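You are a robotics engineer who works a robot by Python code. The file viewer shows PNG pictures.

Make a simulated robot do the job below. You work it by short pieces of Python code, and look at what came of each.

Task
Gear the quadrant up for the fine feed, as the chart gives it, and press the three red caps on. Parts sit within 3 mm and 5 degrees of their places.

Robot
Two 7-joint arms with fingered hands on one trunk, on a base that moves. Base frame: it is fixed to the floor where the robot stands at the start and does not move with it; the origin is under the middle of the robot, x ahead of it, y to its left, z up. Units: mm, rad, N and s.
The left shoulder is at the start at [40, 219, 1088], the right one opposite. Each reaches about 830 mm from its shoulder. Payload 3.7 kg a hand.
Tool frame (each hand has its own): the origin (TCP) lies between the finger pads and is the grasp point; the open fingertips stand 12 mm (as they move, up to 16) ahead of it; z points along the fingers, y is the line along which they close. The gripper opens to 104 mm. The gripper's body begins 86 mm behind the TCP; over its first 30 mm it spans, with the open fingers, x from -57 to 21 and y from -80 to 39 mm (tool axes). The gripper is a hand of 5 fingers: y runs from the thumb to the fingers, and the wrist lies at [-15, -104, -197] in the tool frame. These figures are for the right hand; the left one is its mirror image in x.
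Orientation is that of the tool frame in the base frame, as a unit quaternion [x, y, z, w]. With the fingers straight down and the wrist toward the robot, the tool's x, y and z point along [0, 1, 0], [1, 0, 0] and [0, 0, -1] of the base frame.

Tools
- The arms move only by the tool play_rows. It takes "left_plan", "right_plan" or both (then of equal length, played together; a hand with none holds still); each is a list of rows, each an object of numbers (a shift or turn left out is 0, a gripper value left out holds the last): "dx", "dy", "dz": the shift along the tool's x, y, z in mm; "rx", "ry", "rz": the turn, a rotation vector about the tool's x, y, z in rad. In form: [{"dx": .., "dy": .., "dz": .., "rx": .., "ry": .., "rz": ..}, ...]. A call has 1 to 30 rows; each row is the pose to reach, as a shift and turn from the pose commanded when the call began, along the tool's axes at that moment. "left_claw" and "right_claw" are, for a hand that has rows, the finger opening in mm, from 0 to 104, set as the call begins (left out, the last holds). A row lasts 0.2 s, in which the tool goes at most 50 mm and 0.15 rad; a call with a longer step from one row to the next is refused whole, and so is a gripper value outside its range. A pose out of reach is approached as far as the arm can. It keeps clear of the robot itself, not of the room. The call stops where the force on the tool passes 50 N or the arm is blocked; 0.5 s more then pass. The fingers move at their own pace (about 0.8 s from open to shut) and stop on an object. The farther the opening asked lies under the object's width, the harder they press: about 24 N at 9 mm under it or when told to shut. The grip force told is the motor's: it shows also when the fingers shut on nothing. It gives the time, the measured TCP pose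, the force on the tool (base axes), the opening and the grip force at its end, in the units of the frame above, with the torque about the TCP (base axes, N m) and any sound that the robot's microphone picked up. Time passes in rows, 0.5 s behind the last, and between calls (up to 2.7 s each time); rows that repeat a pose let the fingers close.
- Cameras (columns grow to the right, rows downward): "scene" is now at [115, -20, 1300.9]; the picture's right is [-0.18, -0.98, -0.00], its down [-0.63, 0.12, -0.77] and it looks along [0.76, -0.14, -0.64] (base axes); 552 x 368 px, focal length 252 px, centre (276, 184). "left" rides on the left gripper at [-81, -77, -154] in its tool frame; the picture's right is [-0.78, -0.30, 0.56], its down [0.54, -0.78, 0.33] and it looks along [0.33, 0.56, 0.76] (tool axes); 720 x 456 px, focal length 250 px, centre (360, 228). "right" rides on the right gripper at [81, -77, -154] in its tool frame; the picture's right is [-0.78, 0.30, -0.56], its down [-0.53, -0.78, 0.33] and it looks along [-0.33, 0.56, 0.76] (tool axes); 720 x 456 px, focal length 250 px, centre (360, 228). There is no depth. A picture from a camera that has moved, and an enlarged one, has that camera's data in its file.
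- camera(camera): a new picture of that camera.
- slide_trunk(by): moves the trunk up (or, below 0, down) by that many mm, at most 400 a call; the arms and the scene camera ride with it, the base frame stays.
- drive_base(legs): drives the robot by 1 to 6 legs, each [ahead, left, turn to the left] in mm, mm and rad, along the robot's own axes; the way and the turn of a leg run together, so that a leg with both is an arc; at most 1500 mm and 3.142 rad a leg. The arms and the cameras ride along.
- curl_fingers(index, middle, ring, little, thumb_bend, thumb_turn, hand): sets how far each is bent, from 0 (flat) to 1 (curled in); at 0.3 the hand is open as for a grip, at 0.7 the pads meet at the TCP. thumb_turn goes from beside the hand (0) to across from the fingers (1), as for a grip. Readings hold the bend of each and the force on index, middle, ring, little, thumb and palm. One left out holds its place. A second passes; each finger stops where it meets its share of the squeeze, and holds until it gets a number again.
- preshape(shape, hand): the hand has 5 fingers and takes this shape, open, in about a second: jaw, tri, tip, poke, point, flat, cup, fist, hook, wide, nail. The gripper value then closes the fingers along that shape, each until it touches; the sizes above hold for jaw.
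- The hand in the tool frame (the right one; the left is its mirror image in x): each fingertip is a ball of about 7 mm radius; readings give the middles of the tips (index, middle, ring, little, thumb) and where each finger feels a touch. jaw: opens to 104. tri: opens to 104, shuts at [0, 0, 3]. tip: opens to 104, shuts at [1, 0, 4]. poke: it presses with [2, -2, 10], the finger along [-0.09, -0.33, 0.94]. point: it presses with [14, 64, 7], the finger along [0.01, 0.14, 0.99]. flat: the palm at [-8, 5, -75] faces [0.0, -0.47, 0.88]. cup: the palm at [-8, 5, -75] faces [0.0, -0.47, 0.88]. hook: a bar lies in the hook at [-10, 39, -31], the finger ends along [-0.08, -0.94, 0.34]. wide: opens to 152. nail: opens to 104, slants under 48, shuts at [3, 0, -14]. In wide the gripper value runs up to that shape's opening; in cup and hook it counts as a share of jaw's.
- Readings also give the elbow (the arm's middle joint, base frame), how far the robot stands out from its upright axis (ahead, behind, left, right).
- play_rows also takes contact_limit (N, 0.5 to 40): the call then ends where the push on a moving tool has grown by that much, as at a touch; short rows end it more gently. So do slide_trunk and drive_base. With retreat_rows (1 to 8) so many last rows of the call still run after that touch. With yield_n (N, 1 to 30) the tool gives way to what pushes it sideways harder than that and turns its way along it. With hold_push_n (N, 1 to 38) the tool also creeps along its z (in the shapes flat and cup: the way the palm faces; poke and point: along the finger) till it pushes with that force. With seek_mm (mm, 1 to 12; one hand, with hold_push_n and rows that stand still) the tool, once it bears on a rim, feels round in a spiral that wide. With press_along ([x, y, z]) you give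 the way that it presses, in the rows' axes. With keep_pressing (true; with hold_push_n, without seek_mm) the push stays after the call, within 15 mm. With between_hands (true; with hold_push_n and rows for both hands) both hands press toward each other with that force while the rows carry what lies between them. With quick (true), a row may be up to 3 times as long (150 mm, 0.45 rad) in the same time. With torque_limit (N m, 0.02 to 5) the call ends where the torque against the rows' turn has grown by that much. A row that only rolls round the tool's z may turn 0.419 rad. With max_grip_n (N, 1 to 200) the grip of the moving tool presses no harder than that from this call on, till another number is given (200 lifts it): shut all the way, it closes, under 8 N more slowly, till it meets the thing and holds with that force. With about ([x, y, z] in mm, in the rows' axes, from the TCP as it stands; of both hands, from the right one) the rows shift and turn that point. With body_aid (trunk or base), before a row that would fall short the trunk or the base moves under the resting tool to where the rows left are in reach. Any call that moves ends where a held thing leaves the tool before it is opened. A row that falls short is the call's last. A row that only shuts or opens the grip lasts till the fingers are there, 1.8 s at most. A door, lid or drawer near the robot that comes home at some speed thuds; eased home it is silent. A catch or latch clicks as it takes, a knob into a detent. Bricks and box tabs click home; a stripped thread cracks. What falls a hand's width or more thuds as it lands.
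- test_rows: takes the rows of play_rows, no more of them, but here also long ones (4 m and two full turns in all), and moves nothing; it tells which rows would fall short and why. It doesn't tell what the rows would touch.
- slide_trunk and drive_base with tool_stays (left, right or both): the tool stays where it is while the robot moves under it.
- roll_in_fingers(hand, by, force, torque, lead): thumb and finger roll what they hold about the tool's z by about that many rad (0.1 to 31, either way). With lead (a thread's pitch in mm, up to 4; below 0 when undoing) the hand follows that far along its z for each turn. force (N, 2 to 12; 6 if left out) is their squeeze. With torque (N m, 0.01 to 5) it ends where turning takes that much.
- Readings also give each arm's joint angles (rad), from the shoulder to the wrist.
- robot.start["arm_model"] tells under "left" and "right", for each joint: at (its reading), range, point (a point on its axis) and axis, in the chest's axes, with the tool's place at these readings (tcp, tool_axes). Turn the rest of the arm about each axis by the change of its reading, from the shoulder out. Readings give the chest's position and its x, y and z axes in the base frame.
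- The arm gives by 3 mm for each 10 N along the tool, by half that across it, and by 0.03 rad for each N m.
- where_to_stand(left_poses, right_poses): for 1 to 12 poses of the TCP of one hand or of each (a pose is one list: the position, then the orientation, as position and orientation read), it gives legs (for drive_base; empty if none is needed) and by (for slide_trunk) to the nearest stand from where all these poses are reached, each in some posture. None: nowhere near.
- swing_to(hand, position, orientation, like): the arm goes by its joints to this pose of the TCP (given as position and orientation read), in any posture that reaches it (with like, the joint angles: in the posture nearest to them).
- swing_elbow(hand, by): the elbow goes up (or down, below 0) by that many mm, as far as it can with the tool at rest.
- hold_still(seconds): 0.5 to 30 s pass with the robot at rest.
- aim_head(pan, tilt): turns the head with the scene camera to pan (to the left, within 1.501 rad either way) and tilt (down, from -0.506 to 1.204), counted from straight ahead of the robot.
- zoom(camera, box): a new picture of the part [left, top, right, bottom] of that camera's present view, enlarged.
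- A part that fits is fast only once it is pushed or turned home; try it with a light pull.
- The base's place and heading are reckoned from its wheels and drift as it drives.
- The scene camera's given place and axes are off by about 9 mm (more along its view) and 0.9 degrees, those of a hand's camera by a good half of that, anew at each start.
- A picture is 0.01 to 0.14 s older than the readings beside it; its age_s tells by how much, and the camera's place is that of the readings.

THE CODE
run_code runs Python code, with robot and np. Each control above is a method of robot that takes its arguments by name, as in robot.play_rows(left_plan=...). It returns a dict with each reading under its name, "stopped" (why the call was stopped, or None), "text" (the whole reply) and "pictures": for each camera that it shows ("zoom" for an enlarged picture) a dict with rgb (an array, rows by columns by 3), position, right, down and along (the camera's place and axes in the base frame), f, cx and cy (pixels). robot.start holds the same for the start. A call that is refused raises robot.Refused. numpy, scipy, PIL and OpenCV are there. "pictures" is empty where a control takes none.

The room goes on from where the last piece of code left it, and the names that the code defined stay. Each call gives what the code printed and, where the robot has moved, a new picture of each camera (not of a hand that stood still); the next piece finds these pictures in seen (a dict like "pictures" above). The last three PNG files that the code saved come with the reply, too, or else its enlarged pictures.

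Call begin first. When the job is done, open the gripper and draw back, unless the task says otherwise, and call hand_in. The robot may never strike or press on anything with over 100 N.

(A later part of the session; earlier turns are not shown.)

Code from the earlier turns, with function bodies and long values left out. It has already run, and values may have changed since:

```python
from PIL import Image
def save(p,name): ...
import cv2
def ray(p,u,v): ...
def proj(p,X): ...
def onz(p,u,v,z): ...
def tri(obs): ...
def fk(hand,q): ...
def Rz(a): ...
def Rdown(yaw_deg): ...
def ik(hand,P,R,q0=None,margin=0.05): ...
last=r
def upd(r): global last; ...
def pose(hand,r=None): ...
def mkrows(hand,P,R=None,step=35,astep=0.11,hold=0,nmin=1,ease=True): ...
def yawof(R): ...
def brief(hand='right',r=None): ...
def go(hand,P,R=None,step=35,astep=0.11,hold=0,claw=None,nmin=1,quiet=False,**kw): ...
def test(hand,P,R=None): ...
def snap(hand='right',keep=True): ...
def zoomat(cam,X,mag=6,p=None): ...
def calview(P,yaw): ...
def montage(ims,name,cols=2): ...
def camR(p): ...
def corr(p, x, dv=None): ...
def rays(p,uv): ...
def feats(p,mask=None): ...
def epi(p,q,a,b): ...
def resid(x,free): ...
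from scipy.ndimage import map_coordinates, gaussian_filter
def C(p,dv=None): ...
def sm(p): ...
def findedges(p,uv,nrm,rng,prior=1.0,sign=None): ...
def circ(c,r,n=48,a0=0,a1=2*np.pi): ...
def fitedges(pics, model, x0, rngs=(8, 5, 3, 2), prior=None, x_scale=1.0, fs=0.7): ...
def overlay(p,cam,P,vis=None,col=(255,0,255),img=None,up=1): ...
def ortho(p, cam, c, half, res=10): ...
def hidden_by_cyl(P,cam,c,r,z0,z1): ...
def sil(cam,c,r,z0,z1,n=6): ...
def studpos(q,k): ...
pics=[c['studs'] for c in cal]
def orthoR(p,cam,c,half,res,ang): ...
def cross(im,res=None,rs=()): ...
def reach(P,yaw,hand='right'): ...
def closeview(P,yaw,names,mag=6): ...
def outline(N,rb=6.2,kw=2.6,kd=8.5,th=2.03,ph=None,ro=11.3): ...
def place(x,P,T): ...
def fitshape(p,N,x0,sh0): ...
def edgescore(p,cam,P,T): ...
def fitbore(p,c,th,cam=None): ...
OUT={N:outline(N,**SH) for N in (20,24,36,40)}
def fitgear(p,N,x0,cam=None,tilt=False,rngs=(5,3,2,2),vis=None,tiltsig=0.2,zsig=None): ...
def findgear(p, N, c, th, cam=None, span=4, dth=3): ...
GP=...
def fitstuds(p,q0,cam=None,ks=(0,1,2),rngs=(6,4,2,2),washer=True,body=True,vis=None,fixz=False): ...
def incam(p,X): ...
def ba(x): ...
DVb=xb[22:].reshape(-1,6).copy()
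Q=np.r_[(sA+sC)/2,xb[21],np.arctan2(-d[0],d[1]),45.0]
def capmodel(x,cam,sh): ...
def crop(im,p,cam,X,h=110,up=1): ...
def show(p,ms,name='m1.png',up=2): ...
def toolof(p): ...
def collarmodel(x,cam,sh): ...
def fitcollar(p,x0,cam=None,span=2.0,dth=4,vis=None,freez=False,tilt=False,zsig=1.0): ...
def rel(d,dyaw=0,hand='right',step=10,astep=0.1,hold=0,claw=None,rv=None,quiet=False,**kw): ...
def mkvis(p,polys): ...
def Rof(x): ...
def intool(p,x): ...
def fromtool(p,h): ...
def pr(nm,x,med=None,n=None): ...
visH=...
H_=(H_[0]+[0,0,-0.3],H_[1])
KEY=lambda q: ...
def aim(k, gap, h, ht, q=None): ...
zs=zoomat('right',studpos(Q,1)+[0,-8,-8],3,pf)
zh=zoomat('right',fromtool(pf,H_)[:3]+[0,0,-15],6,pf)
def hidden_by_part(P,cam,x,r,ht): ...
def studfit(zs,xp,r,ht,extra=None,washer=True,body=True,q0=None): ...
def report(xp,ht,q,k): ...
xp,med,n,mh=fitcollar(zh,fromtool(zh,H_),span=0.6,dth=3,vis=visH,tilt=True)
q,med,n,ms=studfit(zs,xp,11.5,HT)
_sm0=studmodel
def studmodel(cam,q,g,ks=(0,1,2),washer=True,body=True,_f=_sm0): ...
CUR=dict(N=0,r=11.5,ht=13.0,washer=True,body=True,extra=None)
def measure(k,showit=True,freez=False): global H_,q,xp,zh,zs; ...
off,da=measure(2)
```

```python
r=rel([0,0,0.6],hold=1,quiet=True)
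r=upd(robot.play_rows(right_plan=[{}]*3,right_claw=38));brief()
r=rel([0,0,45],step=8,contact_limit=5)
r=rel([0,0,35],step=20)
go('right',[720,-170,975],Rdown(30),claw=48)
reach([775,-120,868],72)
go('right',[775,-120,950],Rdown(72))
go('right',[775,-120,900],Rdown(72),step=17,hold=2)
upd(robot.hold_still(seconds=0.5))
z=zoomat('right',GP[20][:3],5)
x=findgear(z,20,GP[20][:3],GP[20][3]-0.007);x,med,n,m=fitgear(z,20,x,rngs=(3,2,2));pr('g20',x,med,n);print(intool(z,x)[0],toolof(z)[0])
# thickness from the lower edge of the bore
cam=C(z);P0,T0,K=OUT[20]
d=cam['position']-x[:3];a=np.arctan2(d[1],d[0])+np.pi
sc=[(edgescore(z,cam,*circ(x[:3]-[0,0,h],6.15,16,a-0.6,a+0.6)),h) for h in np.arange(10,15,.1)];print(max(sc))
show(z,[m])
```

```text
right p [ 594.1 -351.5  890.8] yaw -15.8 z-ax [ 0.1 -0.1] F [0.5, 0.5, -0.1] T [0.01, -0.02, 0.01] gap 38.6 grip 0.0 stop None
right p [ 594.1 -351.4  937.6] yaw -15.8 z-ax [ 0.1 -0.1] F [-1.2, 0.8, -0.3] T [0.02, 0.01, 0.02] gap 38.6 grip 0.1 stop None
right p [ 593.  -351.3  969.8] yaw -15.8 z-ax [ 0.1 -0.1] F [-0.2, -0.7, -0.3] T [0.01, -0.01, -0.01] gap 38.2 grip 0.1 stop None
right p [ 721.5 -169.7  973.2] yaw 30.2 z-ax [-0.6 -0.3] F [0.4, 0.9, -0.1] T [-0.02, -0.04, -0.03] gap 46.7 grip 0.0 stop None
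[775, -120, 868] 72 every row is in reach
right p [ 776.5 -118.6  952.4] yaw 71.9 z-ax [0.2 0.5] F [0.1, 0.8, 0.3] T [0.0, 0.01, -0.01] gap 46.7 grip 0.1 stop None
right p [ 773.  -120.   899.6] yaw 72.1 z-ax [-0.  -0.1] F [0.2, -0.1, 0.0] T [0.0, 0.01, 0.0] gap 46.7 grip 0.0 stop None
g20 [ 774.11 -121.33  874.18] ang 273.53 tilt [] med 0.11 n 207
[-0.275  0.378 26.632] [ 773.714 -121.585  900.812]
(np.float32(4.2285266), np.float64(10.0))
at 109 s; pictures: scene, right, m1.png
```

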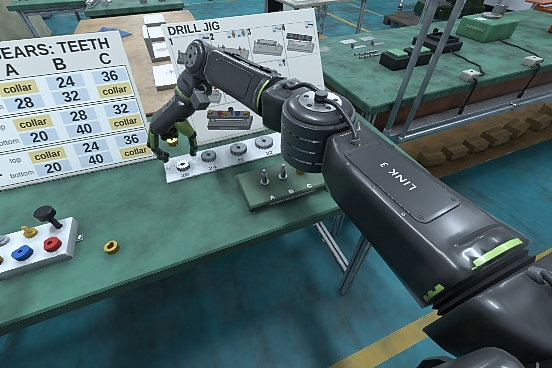

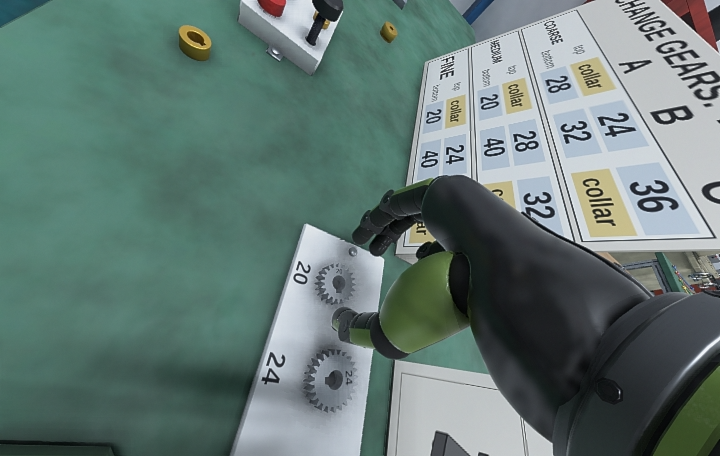

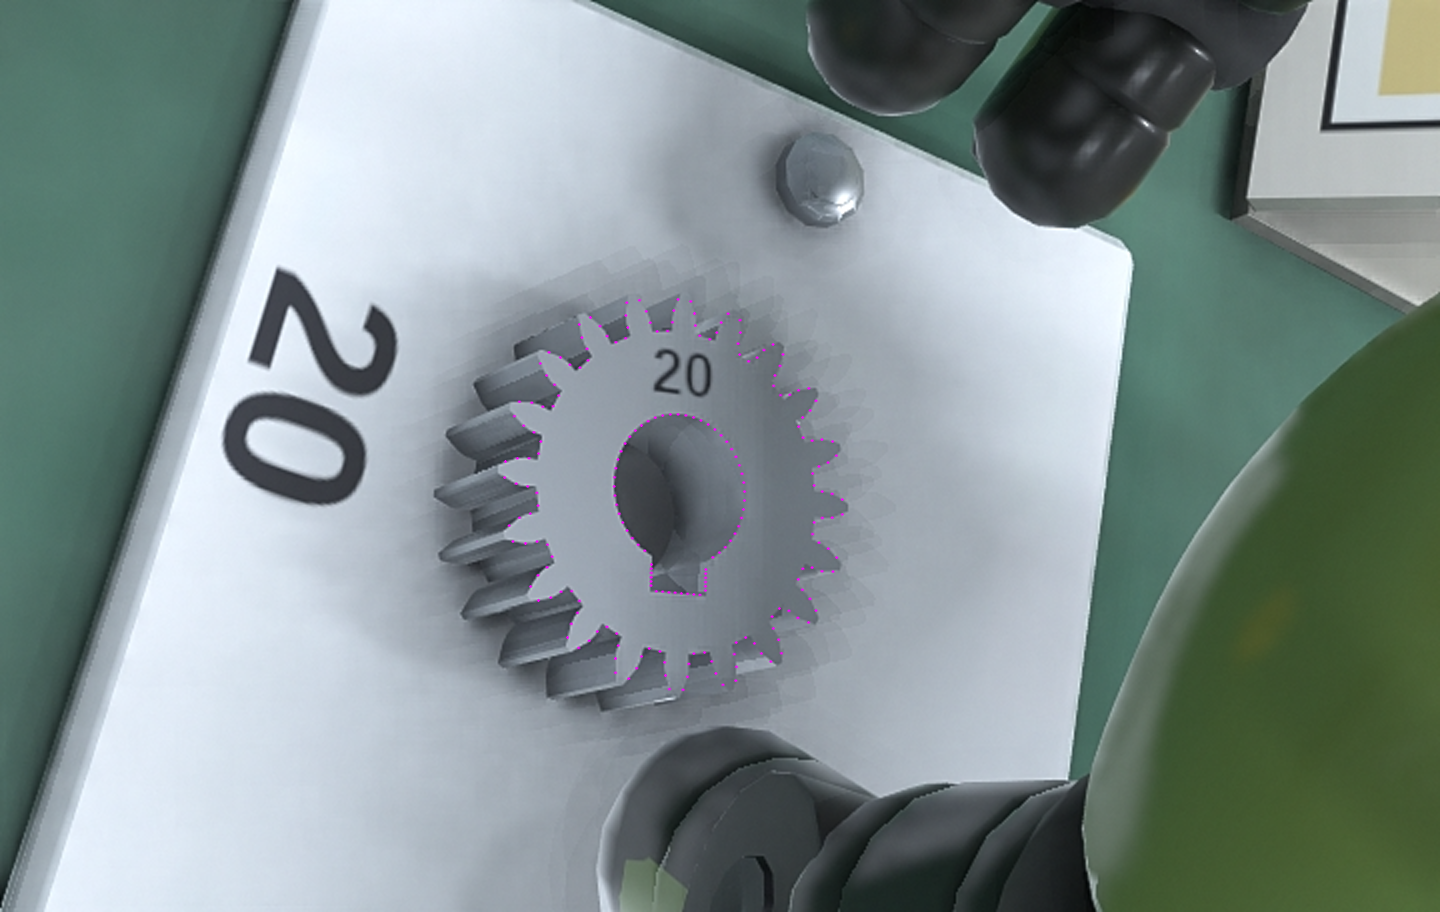

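```python
top=onz(cam,498/2,470/2,x[2]);print([(h,np.linalg.norm(onz(cam,435/2,493/2,x[2]-h)[:2]-top[:2]).round(2)) for h in (11,11.5,12,12.5,13,13.5)])
def approach(h,yt,zt,pre=8):
    # h: part's top centre in tool frame now; bring it to (0,yt,zt)
    p0,r0=pose('right');d=r0@(np.asarray(h)-[0,yt,zt])
    if -d[2]>pre+1: 
        rel([d[0],d[1],d[2]+pre],step=6,contact_limit=5,quiet=True);d=np.array([0,0,-pre])
    return rel(d,step=1.5,contact_limit=3,hold=1)
r=approach(intool(z,x)[0],-1,-5.5)
z=zoomat('right',GP[20][:3],6)
x=findgear(z,20,x[:3],x[3],span=2.4);x,med,n,m=fitgear(z,20,x,rngs=(3,2,2));pr('g20',x,med,n);print(intool(z,x)[0],last['right_finger forces'])
show(z,[m])
```

```text
[(11, np.float64(0.34)), (11.5, np.float64(0.11)), (12, np.float64(0.18)), (12.5, np.float64(0.41)), (13, np.float64(0.66)), (13.5, np.float64(0.9))]
right p [ 773.2 -119.7  867.7] yaw 72.1 z-ax [-0.  -0.1] F [-0.6, -1.0, 1.1] T [0.03, -0.04, -0.04] gap 46.7 grip 0.1 stop None
g20 [ 773.76 -119.67  872.28] ang 273.54 tilt [] med 0.18 n 206
[-0.851 -0.481 -4.827] [0.0, 0.6, 0.0, 0.0, 0.1, 0.0]
at 112 s; pictures: scene, right, m1.png
```

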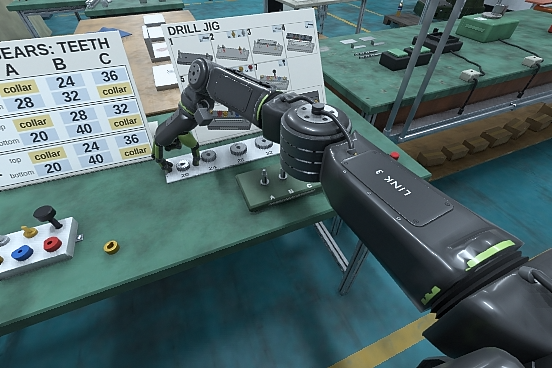

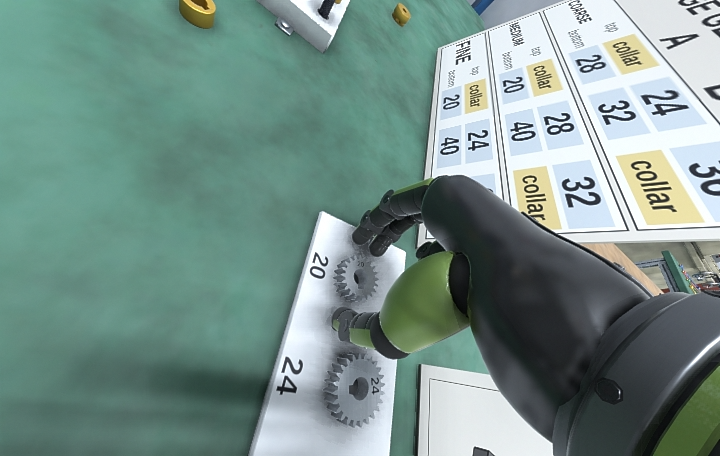

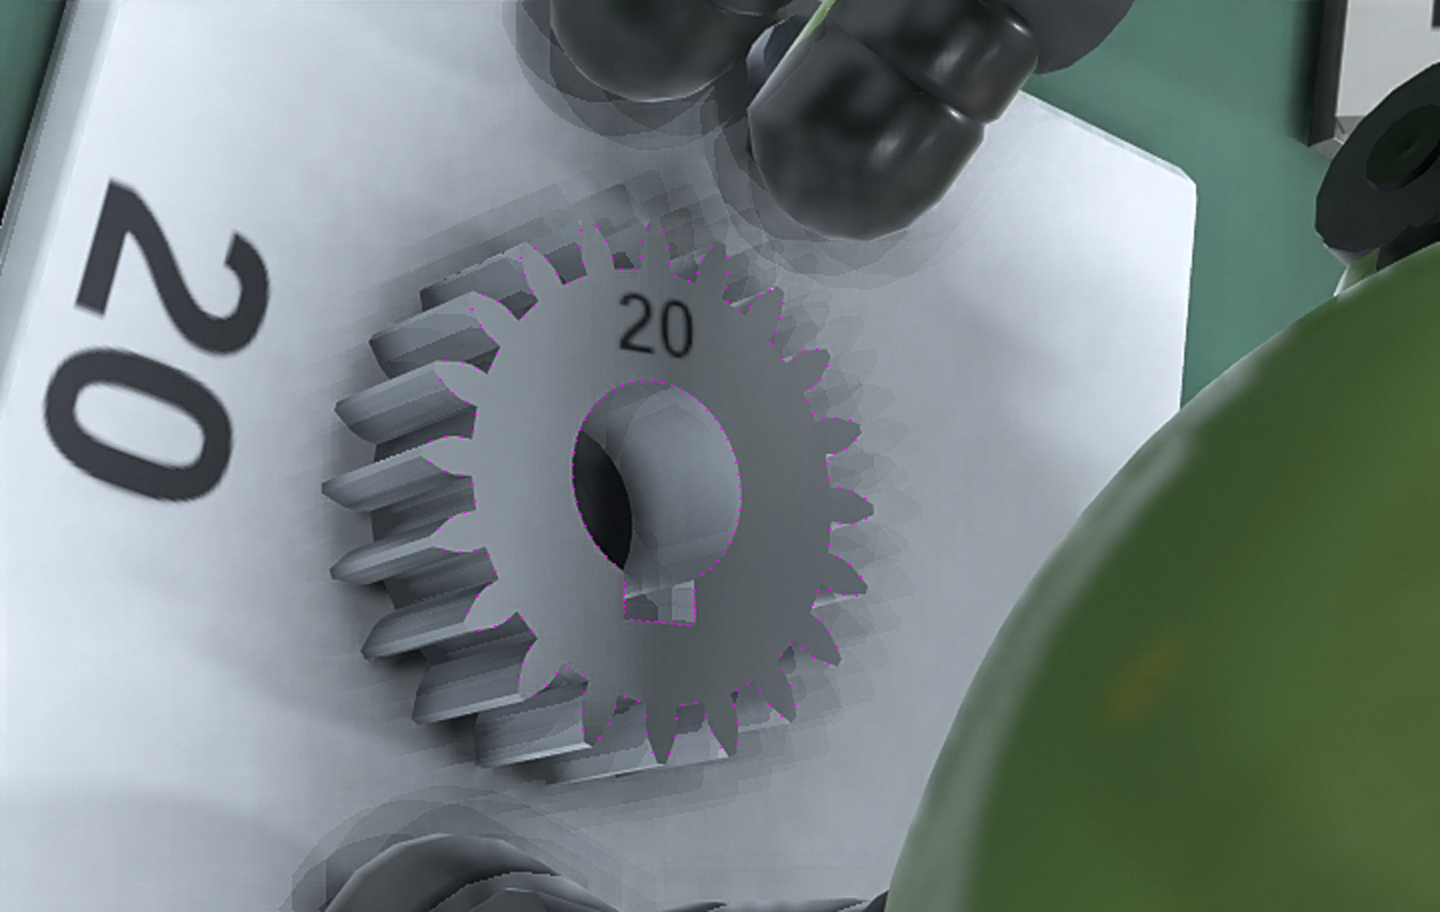

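```python
def grasp(n=12):
    r=upd(robot.play_rows(right_plan=[{}]*3,right_claw=0,max_grip_n=n));brief();print(r['right_finger forces'],r['right_fingertips'],r.get('right_touch'))
grasp(12)
r=rel([0,0,25],step=5,hold=2);print(r['right_finger forces'])
upd(robot.hold_still(seconds=0.5))
z1=zoomat('right',x[:3]+[0,0,25],6)
Image.fromarray(z1['rgb']).save('m2.png')
x1=findgear(z1,20,x[:3]+[0,0,25],x[3],span=4,dth=10);x1,med,n,m=fitgear(z1,20,x1,rngs=(4,3,2,2),tilt=True);pr('g20',x1,med,n);print(intool(z1,x1)[0])
show(z1,[m])
```

```text
right p [ 773.3 -119.5  867.6] yaw 72.1 z-ax [-0.  -0.1] F [-0.2, -0.7, 0.5] T [0.02, -0.03, -0.02] gap 26.1 grip 12.0 stop None
[5.5, 5.5, 0.1, 0.0, 10.3, 0.0] [[9.1, 19.0, 4.5], [-8.7, 20.2, 4.0], [-25.5, -7.9, -58.0], [-35.3, -7.5, -64.4], [-0.1, -21.7, 3.2]] [[6.5, 15.8, 4.4], [-5.5, 15.6, 3.6], None, None, [0.4, -16.1, 3.5]]
right p [ 773.9 -118.4  893.6] yaw 72.1 z-ax [-0.  -0.1] F [0.0, -0.7, -0.5] T [0.0, 0.01, 0.01] gap 25.6 grip 8.4 stop None
   meanF [-0.32, -0.04, -0.23]
[4.8, 4.4, 0.0, 0.0, 8.3, 0.1]
g20 [ 775.3  -120.32  897.63] ang 275.05 tilt [-0.08  0.21] med 0.16 n 208
[-1.452  0.504 -5.141]
at 116 s; pictures: scene, right, m2.png, m1.png
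```

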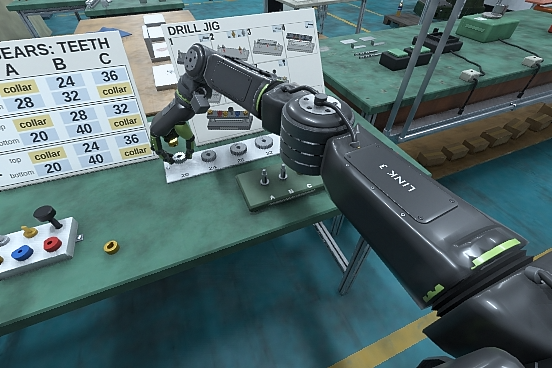

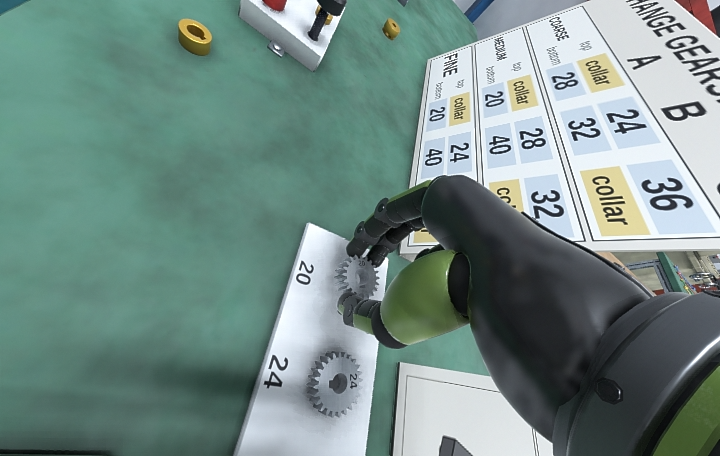

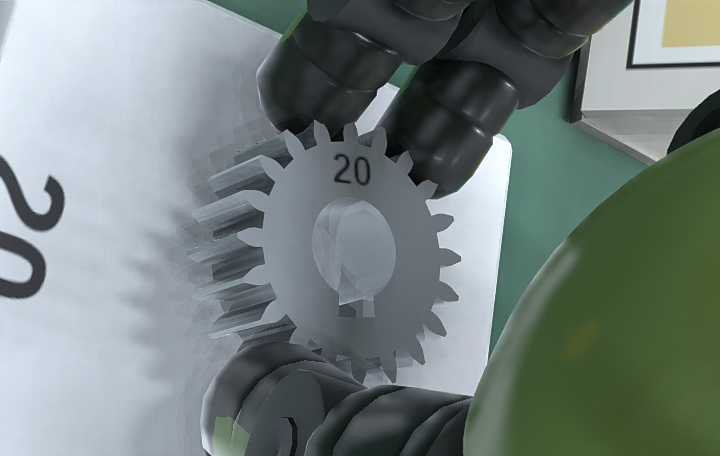

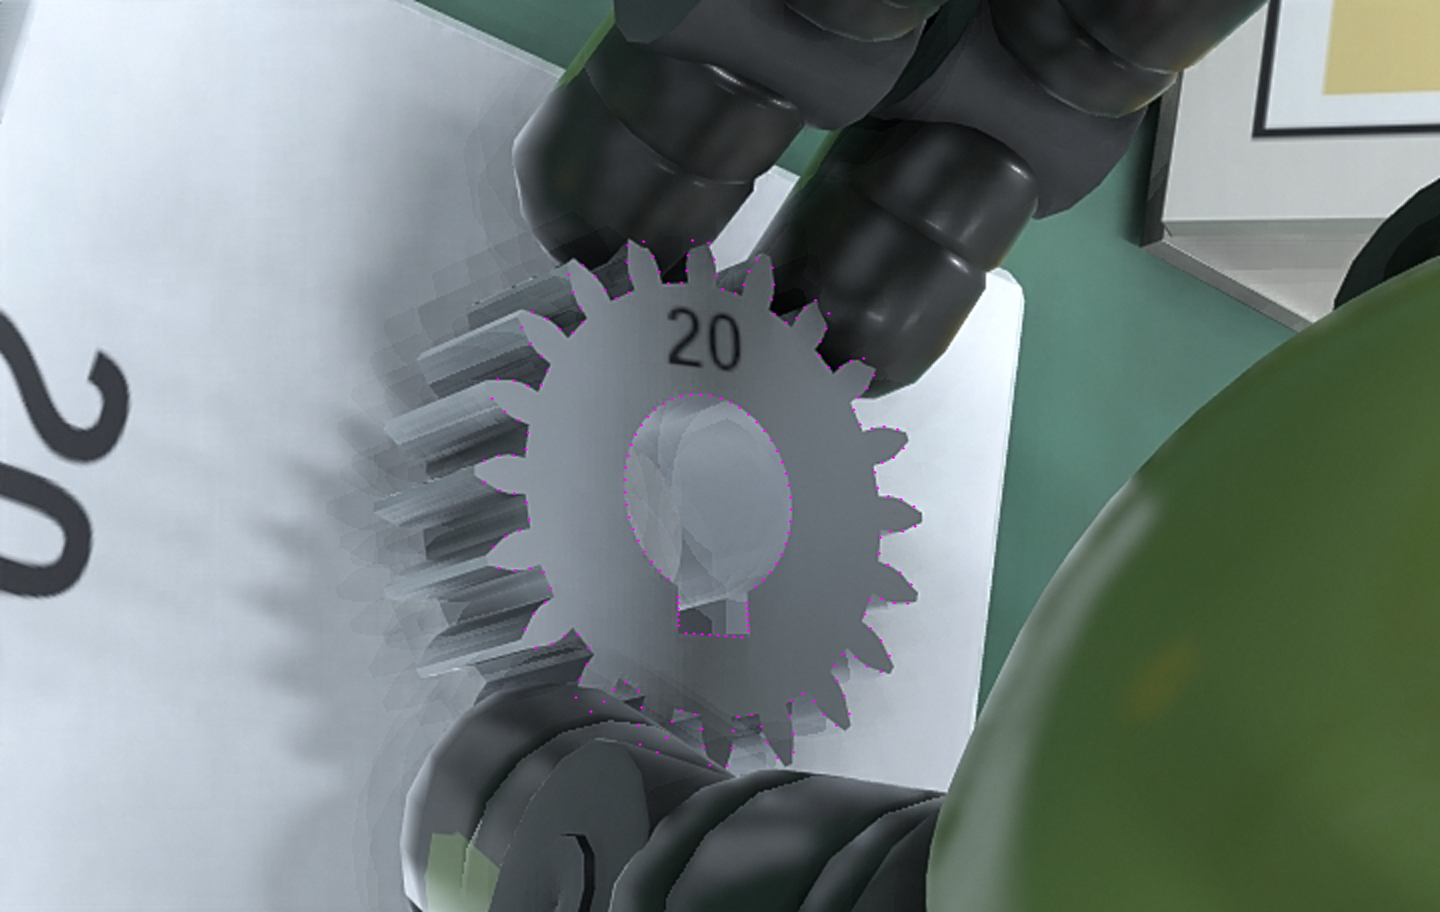

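```python
visH=mkvis(z1,[[(250,70),(265,118),(290,135),(320,120),(380,125),(415,160),(440,200),(470,175),(520,100),(520,0),(300,0)],[(195,400),(215,360),(250,338),(300,338),(340,362),(370,384),(480,390),(480,456),(190,456)],[(460,456),(470,350),(520,260),(620,170),(720,120),(720,456)]])
H_=intool(z1,x1);CUR=dict(N=20,r=16.5,ht=12.0,washer=(0,1),body=(0,1),extra=None)
P,R=aim(0,12,H_,12);print(P,yawof(R))
rel([0,0,75],step=20)
go('right',[700,-190,975],Rdown(20),step=25,astep=0.09)
go('right',P+[0,0,25],R,step=25,astep=0.09)
go('right',P,R,step=12,hold=2)
off,da=measure(0)
```

```text
[ 605.765 -259.761  938.556] -31.437215392474076
right p [ 772.9 -120.1  967.9] yaw 72.1 z-ax [ 0.1 -0. ] F [0.2, -0.5, -1.3] T [0.0, 0.0, 0.0] gap 25.1 grip 7.7 stop None
right p [ 700.6 -188.5  976.3] yaw 20.0 z-ax [-0.2 -0. ] F [-0.5, -0.7, -0.6] T [-0.03, -0.05, 0.0] gap 26.1 grip 8.7 stop None
right p [ 604.9 -260.4  963.9] yaw -31.6 z-ax [-0.  -0.7] F [0.5, 1.0, 0.4] T [-0.02, 0.01, -0.03] gap 26.1 grip 8.7 stop None
right p [ 606.8 -260.2  937.5] yaw -31.6 z-ax [-0.5 -0.3] F [0.4, 0.3, -1.5] T [0.02, -0.01, 0.01] gap 26.1 grip 8.7 stop None
part [ 606.42 -261.3   943.84] ang 170.84 tilt [0.54 0.36] med 0.15 n 193
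  in tool [-1.51  0.45 -5.38] ang -112.42
studs [ 598.55 -304.73  922.04] -8.85 0.37 57  meanF [0.11, 0.11, -0.63] fing [4.8, 4.9, 0.0, 0.0, 8.6, 0.1]
offset of underside from stud [ 0.86 -0.93  9.8 ] angle err -0.30 tilt [0.54 0.36]
at 124 s; pictures: scene, right, m1.png
```

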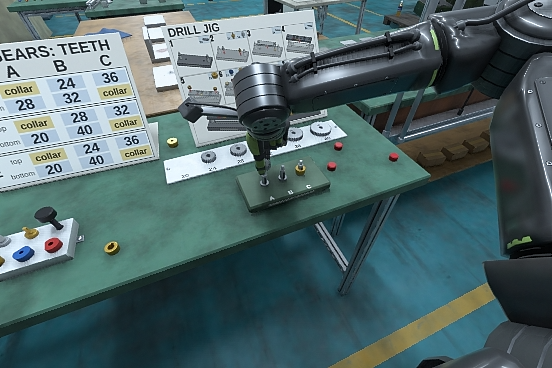

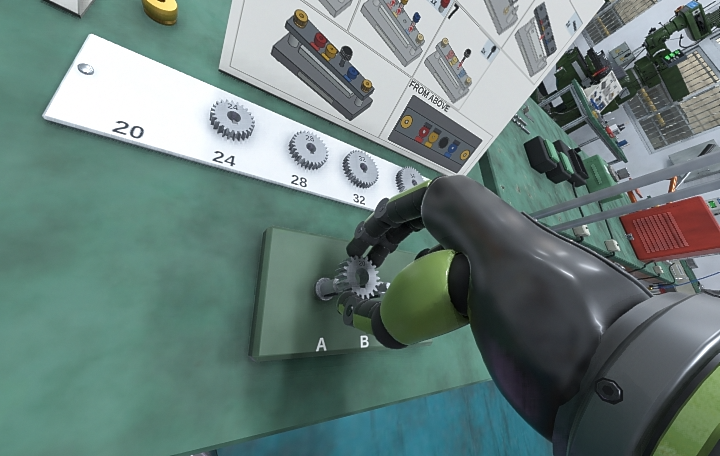

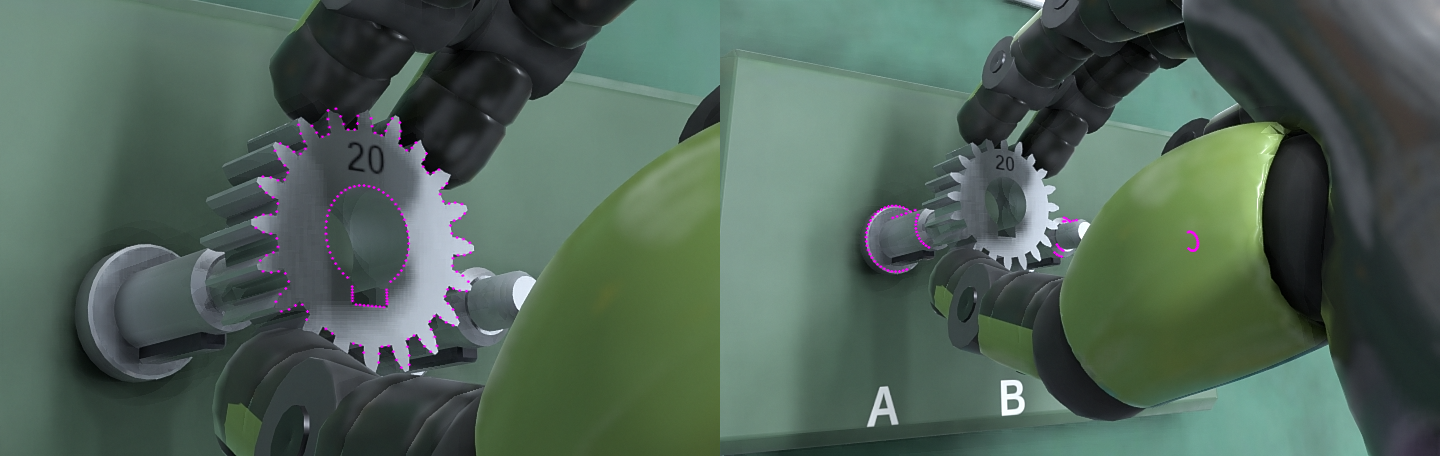

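```python
refs=[]
for i in (0,1,2,3,5):
    x,med,n,m=fitstuds(pics[i],np.r_[Q[:3]-DVb[i][:3],Q[3]],rngs=(5,3,2,2));refs.append((pics[i],np.r_[x,45.]));print(x,med)
def toW(q,Pl): return Pl@Rz(q[3]).T+q[:3]
def letterc(p,q,k,dz):
    c=toW(q,np.array([-47,-(k-1)*45,dz]));o=orthoR(p,C(p),c,14,16,q[3]).astype(np.float32)
    g=o.min(2);bg=np.median(g);hi=np.percentile(g,98);mk=(g>(bg+hi)/2)
    yy,xx=np.nonzero(mk);return o,np.array([-47+14-(yy.mean()+.5)/16,-(k-1)*45+14-(xx.mean()+.5)/16]),mk
for dz in (-36.5,-37.5,-38.5):
    cs=np.array([letterc(p,q_,1,dz)[1] for p,q_ in refs]);print(dz,cs.mean(0),cs.std(0))
montage([letterc(p,q_,k,-37.5)[0].astype(np.uint8) for p,q_ in refs[1:4:2] for k in range(3)],'m1.png',3)
```

```text
[ 598.058 -307.024  919.463   -0.149] 0.15330672315150673
[ 599.411 -305.798  920.464   -0.15 ] 0.1393268165679037
[ 599.081 -305.302  920.956   -0.15 ] 0.2098747176370469
[ 598.945 -305.396  921.371   -0.15 ] 0.2381837861869291
[ 599.05  -306.283  919.606   -0.149] 0.17383671456900546
-36.5 [-45.879   1.231] [0.467 0.413]
-37.5 [-45.851   1.066] [0.35  0.312]
-38.5 [-45.811   0.903] [0.236 0.212]
at 124 s; pictures: m1.png
```

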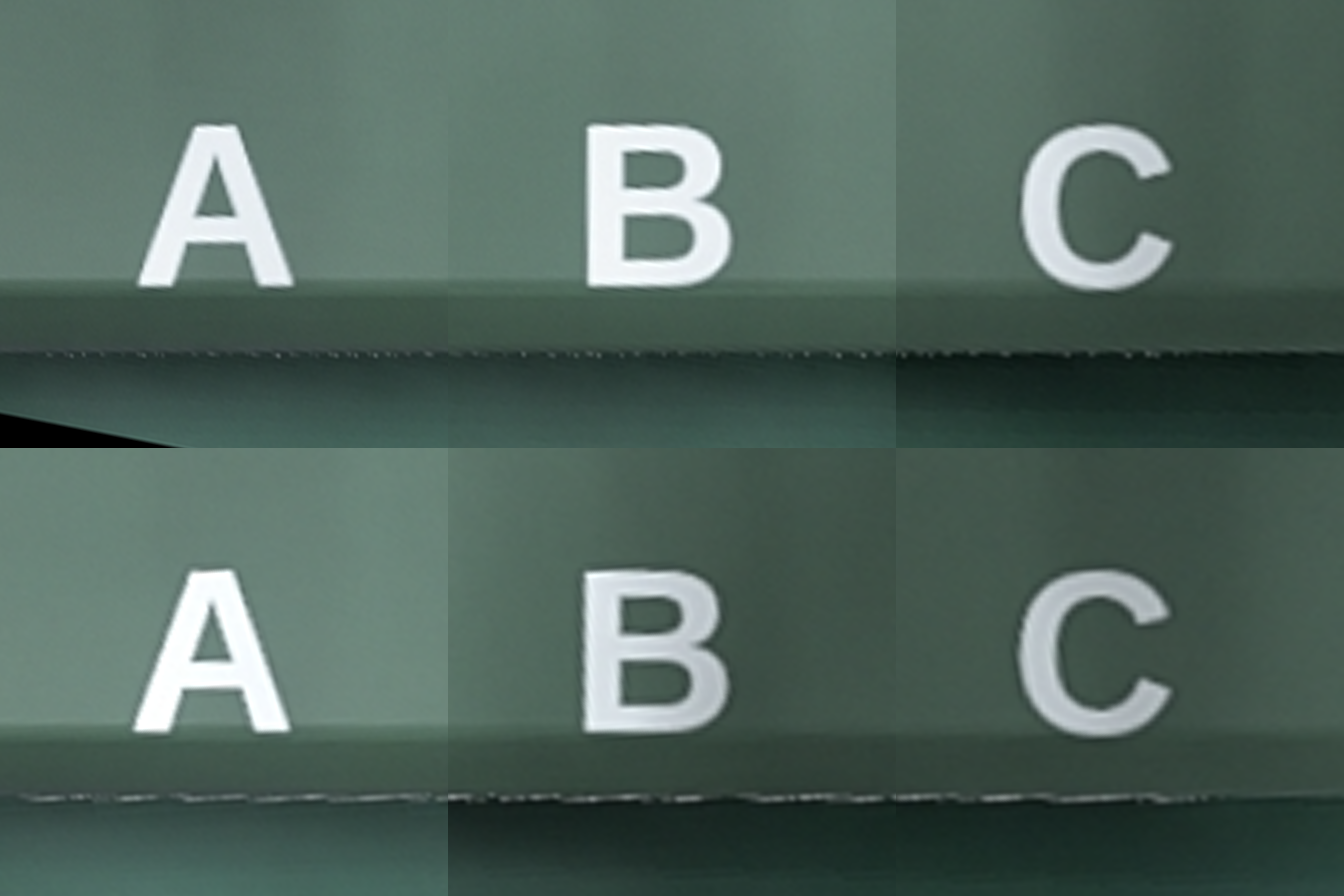

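```python
best=[]
for dz in np.arange(-38.5,-42.1,-.5):
    cs=np.array([letterc(p,q_,1,dz)[1] for p,q_ in refs]);best.append((np.linalg.norm(cs.std(0)),dz));print(dz,cs.mean(0),cs.std(0))
ZPL=min(best)[1]
LP=[];LT=[]
for k in range(3):
    gs=[]
    for p,q_ in [refs[0],refs[1],refs[3]]:
        o=letterc(p,q_,k,ZPL)[0];g=o.min(2);bg=np.median(g);hi=np.percentile(g,97.5);gs.append((g-bg)/(hi-bg))
    g=gaussian_filter(np.mean(gs,0),1.0)
    cs,_=cv2.findContours((g>0.5).astype(np.uint8),cv2.RETR_LIST,cv2.CHAIN_APPROX_NONE)
    for c in cs:
        c=c[:,0].astype(float)
        if len(c)<80 or c[:,1].mean()>310: continue
        for i in range(0,len(c),16):
            a,b,m_=c[i-7],c[(i+7)%len(c)],c[i]
            if np.linalg.norm((a+b)/2-m_)>1.3: continue
            LP.append([-47+14-(m_[1]+.5)/16,-(k-1)*45+14-(m_[0]+.5)/16,ZPL]);t=np.array([-(b-a)[1],-(b-a)[0],0]);LT.append(t/np.linalg.norm(t))
LP=np.array(LP);LT=np.array(LT);print(len(LP))
_sm1=studmodel
def studmodel(cam,q,g,ks=(0,1,2),washer=True,body=True,_f=_sm1):
    P,T,V=_f(cam,q,g,ks,washer,body)
    return np.r_[P,toW(q,LP)],np.r_[T,LT@Rz(q[3]).T],np.r_[V,np.ones(len(LP),bool)]
HANDPOLY=np.array([(423,200),(440,172),(490,178),(660,285),(720,280),(720,456),(540,456),(468,327),(420,343),(400,352),(378,342),(378,300),(395,268),(425,250),(420,235)],float)
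def vishand(P,cam):
    uv=(proj(cam,P)-[cam['cx'],cam['cy']])/cam['f']*250.5+[360,228]
    return np.array([cv2.pointPolygonTest(HANDPOLY.astype(np.float32),(float(a),float(b)),False)<0 for a,b in uv])
CUR['extra']=vishand
def measure(k,showit=True,freez=False):
    global H_,zs,zh,xp,q
    upd(robot.hold_still(seconds=0.5))
    pf=snap(keep=False);x0=fromtool(pf,H_)
    zs=zoomat('right',toW(Q,np.array([-18,[30,15,0][k],-25])),3,pf)
    zh=zoomat('right',x0[:3]+[0,0,-6],6 if CUR['r']<22 else 4.5,pf)
    if CUR['N']==0: xp,med,n,mh=fitcollar(zh,x0,span=0.9,dth=3,vis=visH,tilt=True,freez=freez)
    elif CUR['N']>0: xp,med,n,mh=fitgear(zh,CUR['N'],x0,tilt=True,vis=visH,rngs=(5,3,2,2,1.5))
    else: xp,med,n,mh=fitcap(zh,x0,vis=visH)
    pr('part',xp,med,n);H_=intool(zh,xp);print('  in tool',H_[0].round(2),'ang %.2f'%np.degrees(np.arctan2(H_[1][1,0],H_[1][0,0])))
    q,med,n,ms=studfit(zs,xp,CUR['r'],CUR['ht'],CUR['extra'],CUR['washer'],CUR['body']);print('studs',q[:3].round(2),np.degrees(q[3]).round(2),round(med,2),n,' meanF',last.get('right_mean force'),'fing',last['right_finger forces'])
    if showit: montage([show(zh,[mh],None,1),show(zs,[ms],None,1)],'m1.png')
    return report(xp,CUR['ht'],q,k)
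off,da=measure(0)
```

```text
-38.5 [-45.811   0.903] [0.236 0.212]
-39.0 [-45.795   0.822] [0.182 0.162]
-39.5 [-45.78    0.742] [0.123 0.112]
-40.0 [-45.767   0.66 ] [0.065 0.069]
-40.5 [-45.751   0.575] [0.025 0.044]
-41.0 [-45.739   0.497] [0.055 0.066]
-41.5 [-45.717   0.417] [0.107 0.11 ]
-42.0 [-45.705   0.335] [0.168 0.159]
125
part [ 606.52 -261.19  943.61] ang 168.63 tilt [-0.71  1.83] med 0.15 n 186
  in tool [-1.27  0.45 -5.16] ang -110.21
studs [ 598.58 -306.18  920.32] -8.61 0.19 138  meanF [0.13, 0.04, -0.06] fing [5.1, 4.9, 0.1, 0.0, 8.3, 0.0]
offset of underside from stud [ 0.82  0.35 11.29] angle err -2.76 tilt [-0.71  1.83]
at 124 s; pictures: scene, m1.png
```

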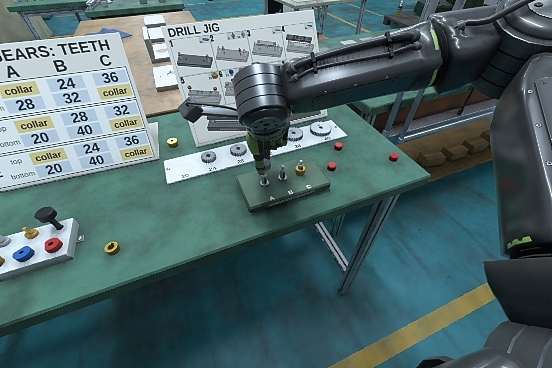

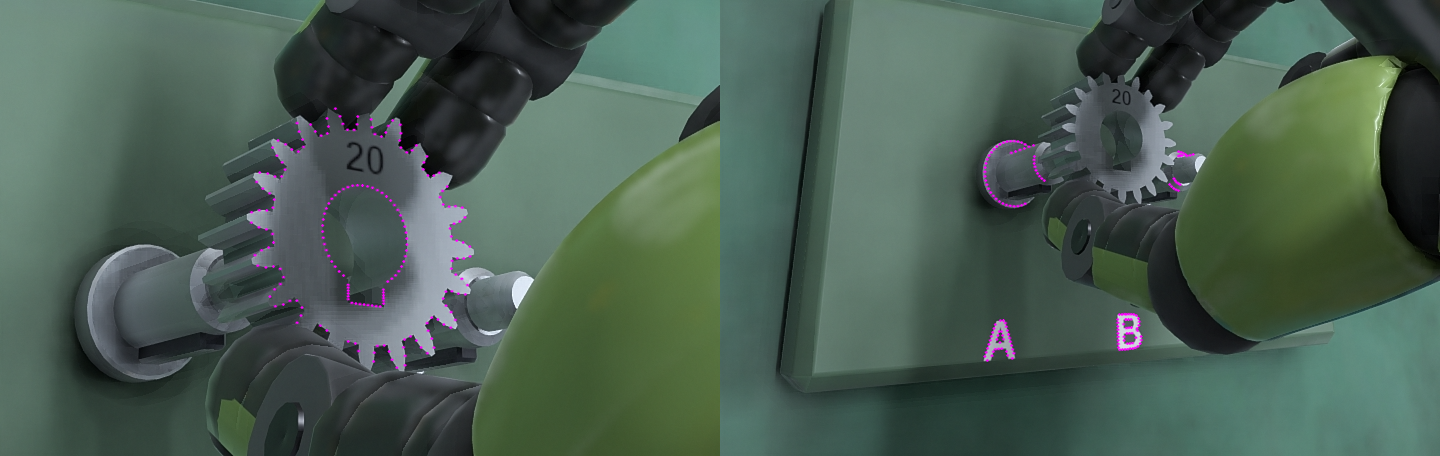

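```python
for i in range(3):
    off,da=measure(0);print(last['right_grasp_force'],last['right_finger_gap'],last['right_fingertips'],last.get('right_touch'))
```

```text
part [ 606.51 -261.19  943.6 ] ang 168.63 tilt [-0.7   1.83] med 0.16 n 187
  in tool [-1.27  0.45 -5.16] ang -110.21
studs [ 598.6  -306.08  920.44] -8.6 0.18 140  meanF [-0.09, -0.18, -0.36] fing [5.1, 5.0, 0.0, 0.1, 8.3, 0.0]
offset of underside from stud [ 0.8   0.25 11.16] angle err -2.77 tilt [-0.7   1.83]
8.3 25.4 [[8.3, 18.8, 4.4], [-9.3, 19.8, 3.4], [-25.9, -3.4, -65.2], [-37.4, -6.7, -69.9], [1.1, -21.0, 3.6]] [[5.7, 15.1, 4.2], [-6.4, 15.8, 3.9], None, None, [1.6, -16.1, 3.2]]
part [ 606.37 -261.03  943.63] ang 169.33 tilt [-0.59  1.72] med 0.11 n 189
  in tool [-1.21  0.24 -5.19] ang -110.90
studs [ 598.61 -306.11  920.43] -8.6 0.17 139  meanF [0.05, 0.59, -0.57] fing [5.2, 6.0, 0.1, 0.0, 9.2, 0.0]
offset of underside from stud [ 0.67  0.46 11.21] angle err -2.08 tilt [-0.59  1.72]
8.7 25.4 [[8.5, 17.8, 3.1], [-8.6, 20.0, 3.4], [-25.9, -3.4, -65.2], [-37.4, -6.7, -69.9], [1.1, -21.0, 3.6]] [[5.9, 14.9, 3.8], [-5.3, 16.3, 4.5], None, None, [0.8, -15.9, 3.1]]
part [ 606.36 -261.03  943.64] ang 169.33 tilt [-0.58  1.72] med 0.11 n 189
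  in tool [-1.21  0.23 -5.2 ] ang -110.90
studs [ 598.58 -306.22  920.29] -8.61 0.17 141  meanF [0.33, -0.01, -0.5] fing [5.1, 6.0, 0.0, 0.0, 9.3, 0.1]
offset of underside from stud [ 0.69  0.58 11.36] angle err -2.07 tilt [-0.58  1.72]
8.2 25.4 [[8.5, 17.8, 3.1], [-8.6, 20.0, 3.4], [-25.9, -3.4, -65.2], [-37.4, -6.7, -69.9], [1.1, -21.0, 3.6]] [[6.3, 14.6, 4.2], [-5.5, 17.1, 3.7], None, None, [1.6, -16.1, 3.6]]
at 126 s; pictures: scene, m1.png
```

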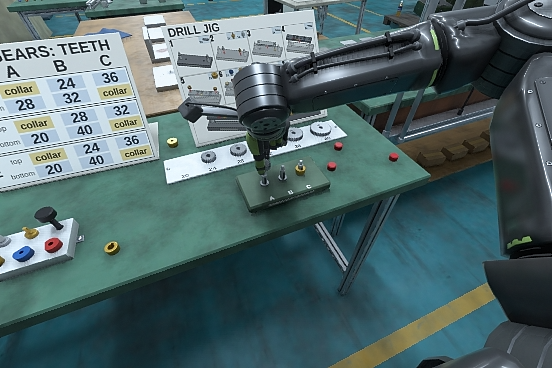

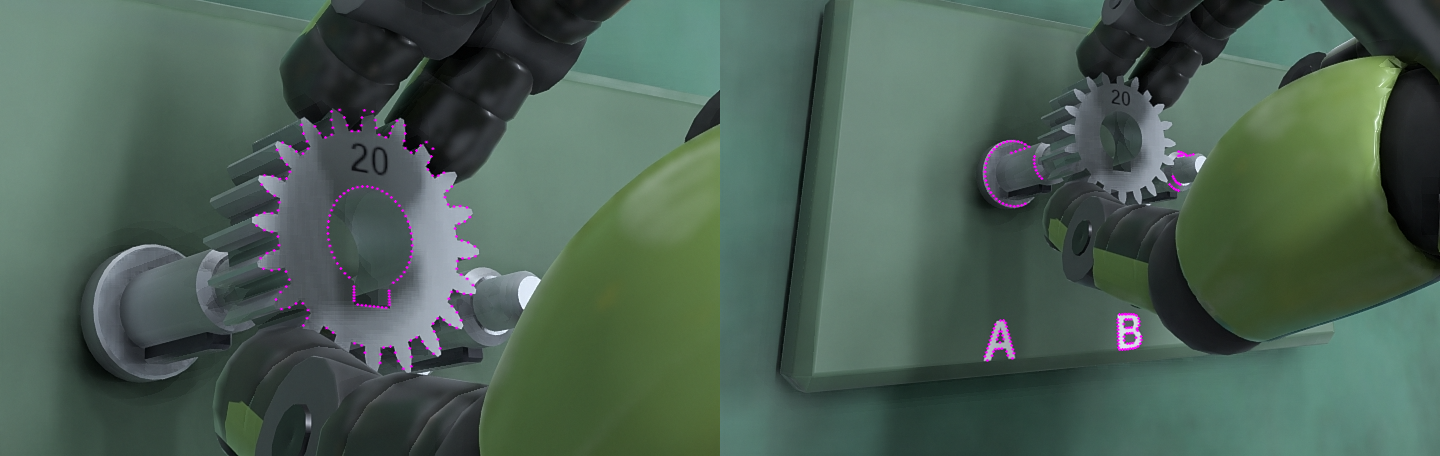

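```python
def correct(off,da,ztarget,gain=1.0,tilt=True,step=1.5,limit=4,hold=0,dxy=(0,0)):
    w=np.array([-xp[4] if tilt else 0,-xp[5] if tilt else 0,-np.radians(da)])
    tp,tR=toolof(zh);lever=xp[:3]-Rof(xp)[:,2]*CUR['ht']-tp
    d=np.array([(dxy[0]-off[0])*gain,(dxy[1]-off[1])*gain,ztarget-off[2]])-np.cross(w,lever)
    kw={'contact_limit':limit} if limit else {}
    return rel(d,rv=w,step=step,hold=hold,**kw)
correct(off,da,3,step=3);off,da=measure(0)
if np.linalg.norm(off[:2])<1.8:
    correct(off,da,-7.5);off,da=measure(0)
```

```text
right p [ 606.  -260.3  930.4] yaw -29.2 z-ax [1.5 0.6] F [-0.4, 0.3, -1.2] T [0.0, 0.03, 0.03] gap 25.4 grip 8.4 stop None
part [ 604.87 -261.86  937.07] ang 173.81 tilt [ 0.3  -0.21] med 0.15 n 186
  in tool [-1.84  0.35 -5.19] ang -113.12
studs [ 598.16 -305.9   921.74] -8.76 0.15 146  meanF [-0.15, -0.17, -0.6] fing [5.1, 6.2, 0.1, 0.0, 9.3, 0.0]
offset of underside from stud [-0.09 -0.37  3.33] angle err 2.57 tilt [ 0.3  -0.21]
right p [ 606.3 -259.5  919.1] yaw -31.7 z-ax [1.2 0.4] F [0.8, 0.0, -0.8] T [0.02, 0.0, -0.01] gap 23.6 grip 8.0 stop None
part [ 606.97 -260.69  923.53] ang 170.03 tilt [-0.39 -0.01] med 0.14 n 194
  in tool [-1.22  0.76 -4.9 ] ang -111.74
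studs [ 599.29 -305.66  919.66] -8.69 0.1 99  meanF [0.24, 0.06, -0.06] fing [4.0, 4.6, 0.0, 0.0, 7.8, 0.0]
offset of underside from stud [ 0.88  0.41 -8.13] angle err -1.28 tilt [-0.39 -0.01]
at 130 s; pictures: scene, right, m1.png
```

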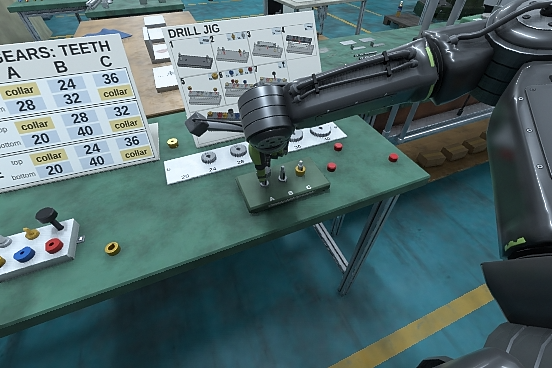

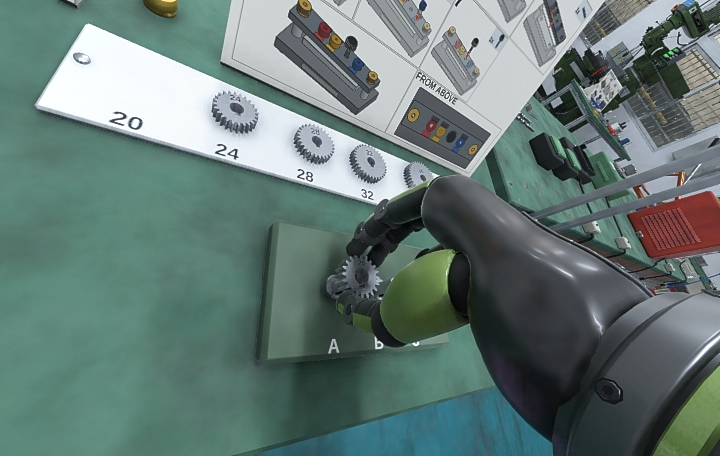

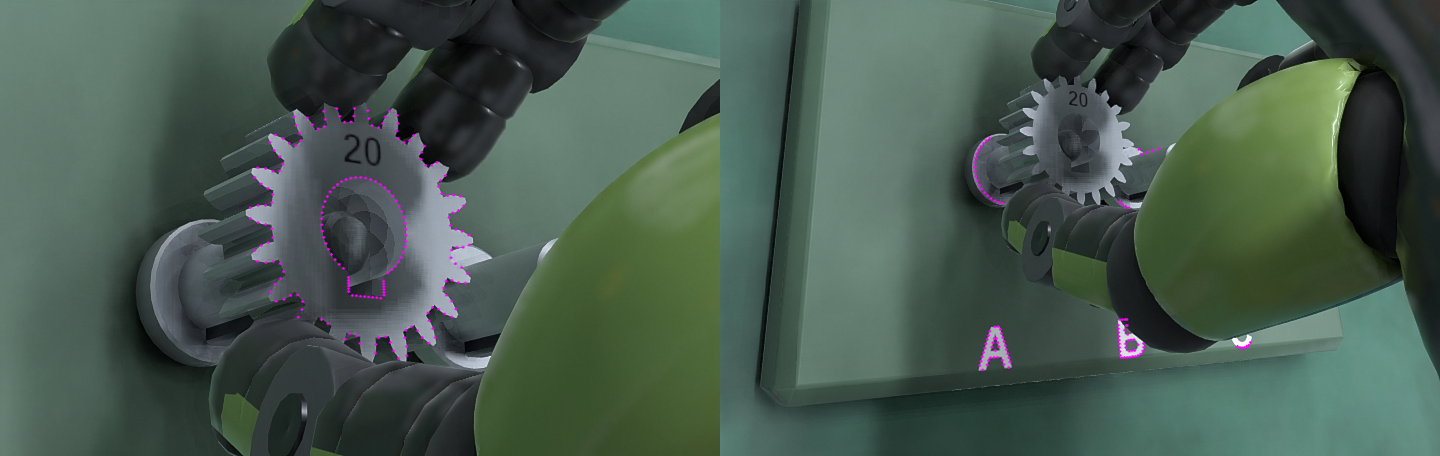

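```python
correct(off,da*0.6,-8.8,gain=0.7,tilt=False,step=0.5,hold=1);off,da=measure(0)
r=correct(off,da*0.5,-17,gain=0.5,tilt=False,step=0.6,limit=5);off,da=measure(0)
```

```text
right p [ 605.3 -259.4  918.4] yaw -31.1 z-ax [1.1 0.4] F [-0.1, -1.5, -0.3] T [0.02, -0.01, 0.0] gap 23.6 grip 8.3 stop None
part [ 604.9  -260.88  925.42] ang 170.53 tilt [-0.46  0.05] med 0.14 n 189
  in tool [-1.2   0.74 -4.93] ang -111.73
studs [ 598.02 -305.03  921.8 ] -8.67 0.11 106  meanF [-0.01, -0.35, -0.77] fing [4.1, 4.6, 0.0, 0.1, 7.7, 0.1]
offset of underside from stud [ 0.09 -0.44 -8.38] angle err -0.80 tilt [-0.46  0.05]
right p [ 605.5 -260.2  909.9] yaw -30.7 z-ax [1.1 0.5] F [-0.4, 1.1, -0.1] T [-0.01, 0.0, -0.02] gap 25.4 grip 8.5 stop None
part [ 604.89 -261.11  914.76] ang 170.92 tilt [ 0.94 -0.66] med 0.13 n 196
  in tool [-1.75  0.42 -5.15] ang -111.65
studs [ 598.11 -305.39  919.51] -8.64 0.15 128  meanF [-0.15, 0.9, -0.26] fing [4.9, 4.6, 0.0, 0.0, 8.4, 0.1]
offset of underside from stud [  0.16  -0.02 -16.74] angle err -0.44 tilt [ 0.94 -0.66]
at 136 s; pictures: scene, right, m1.png
```

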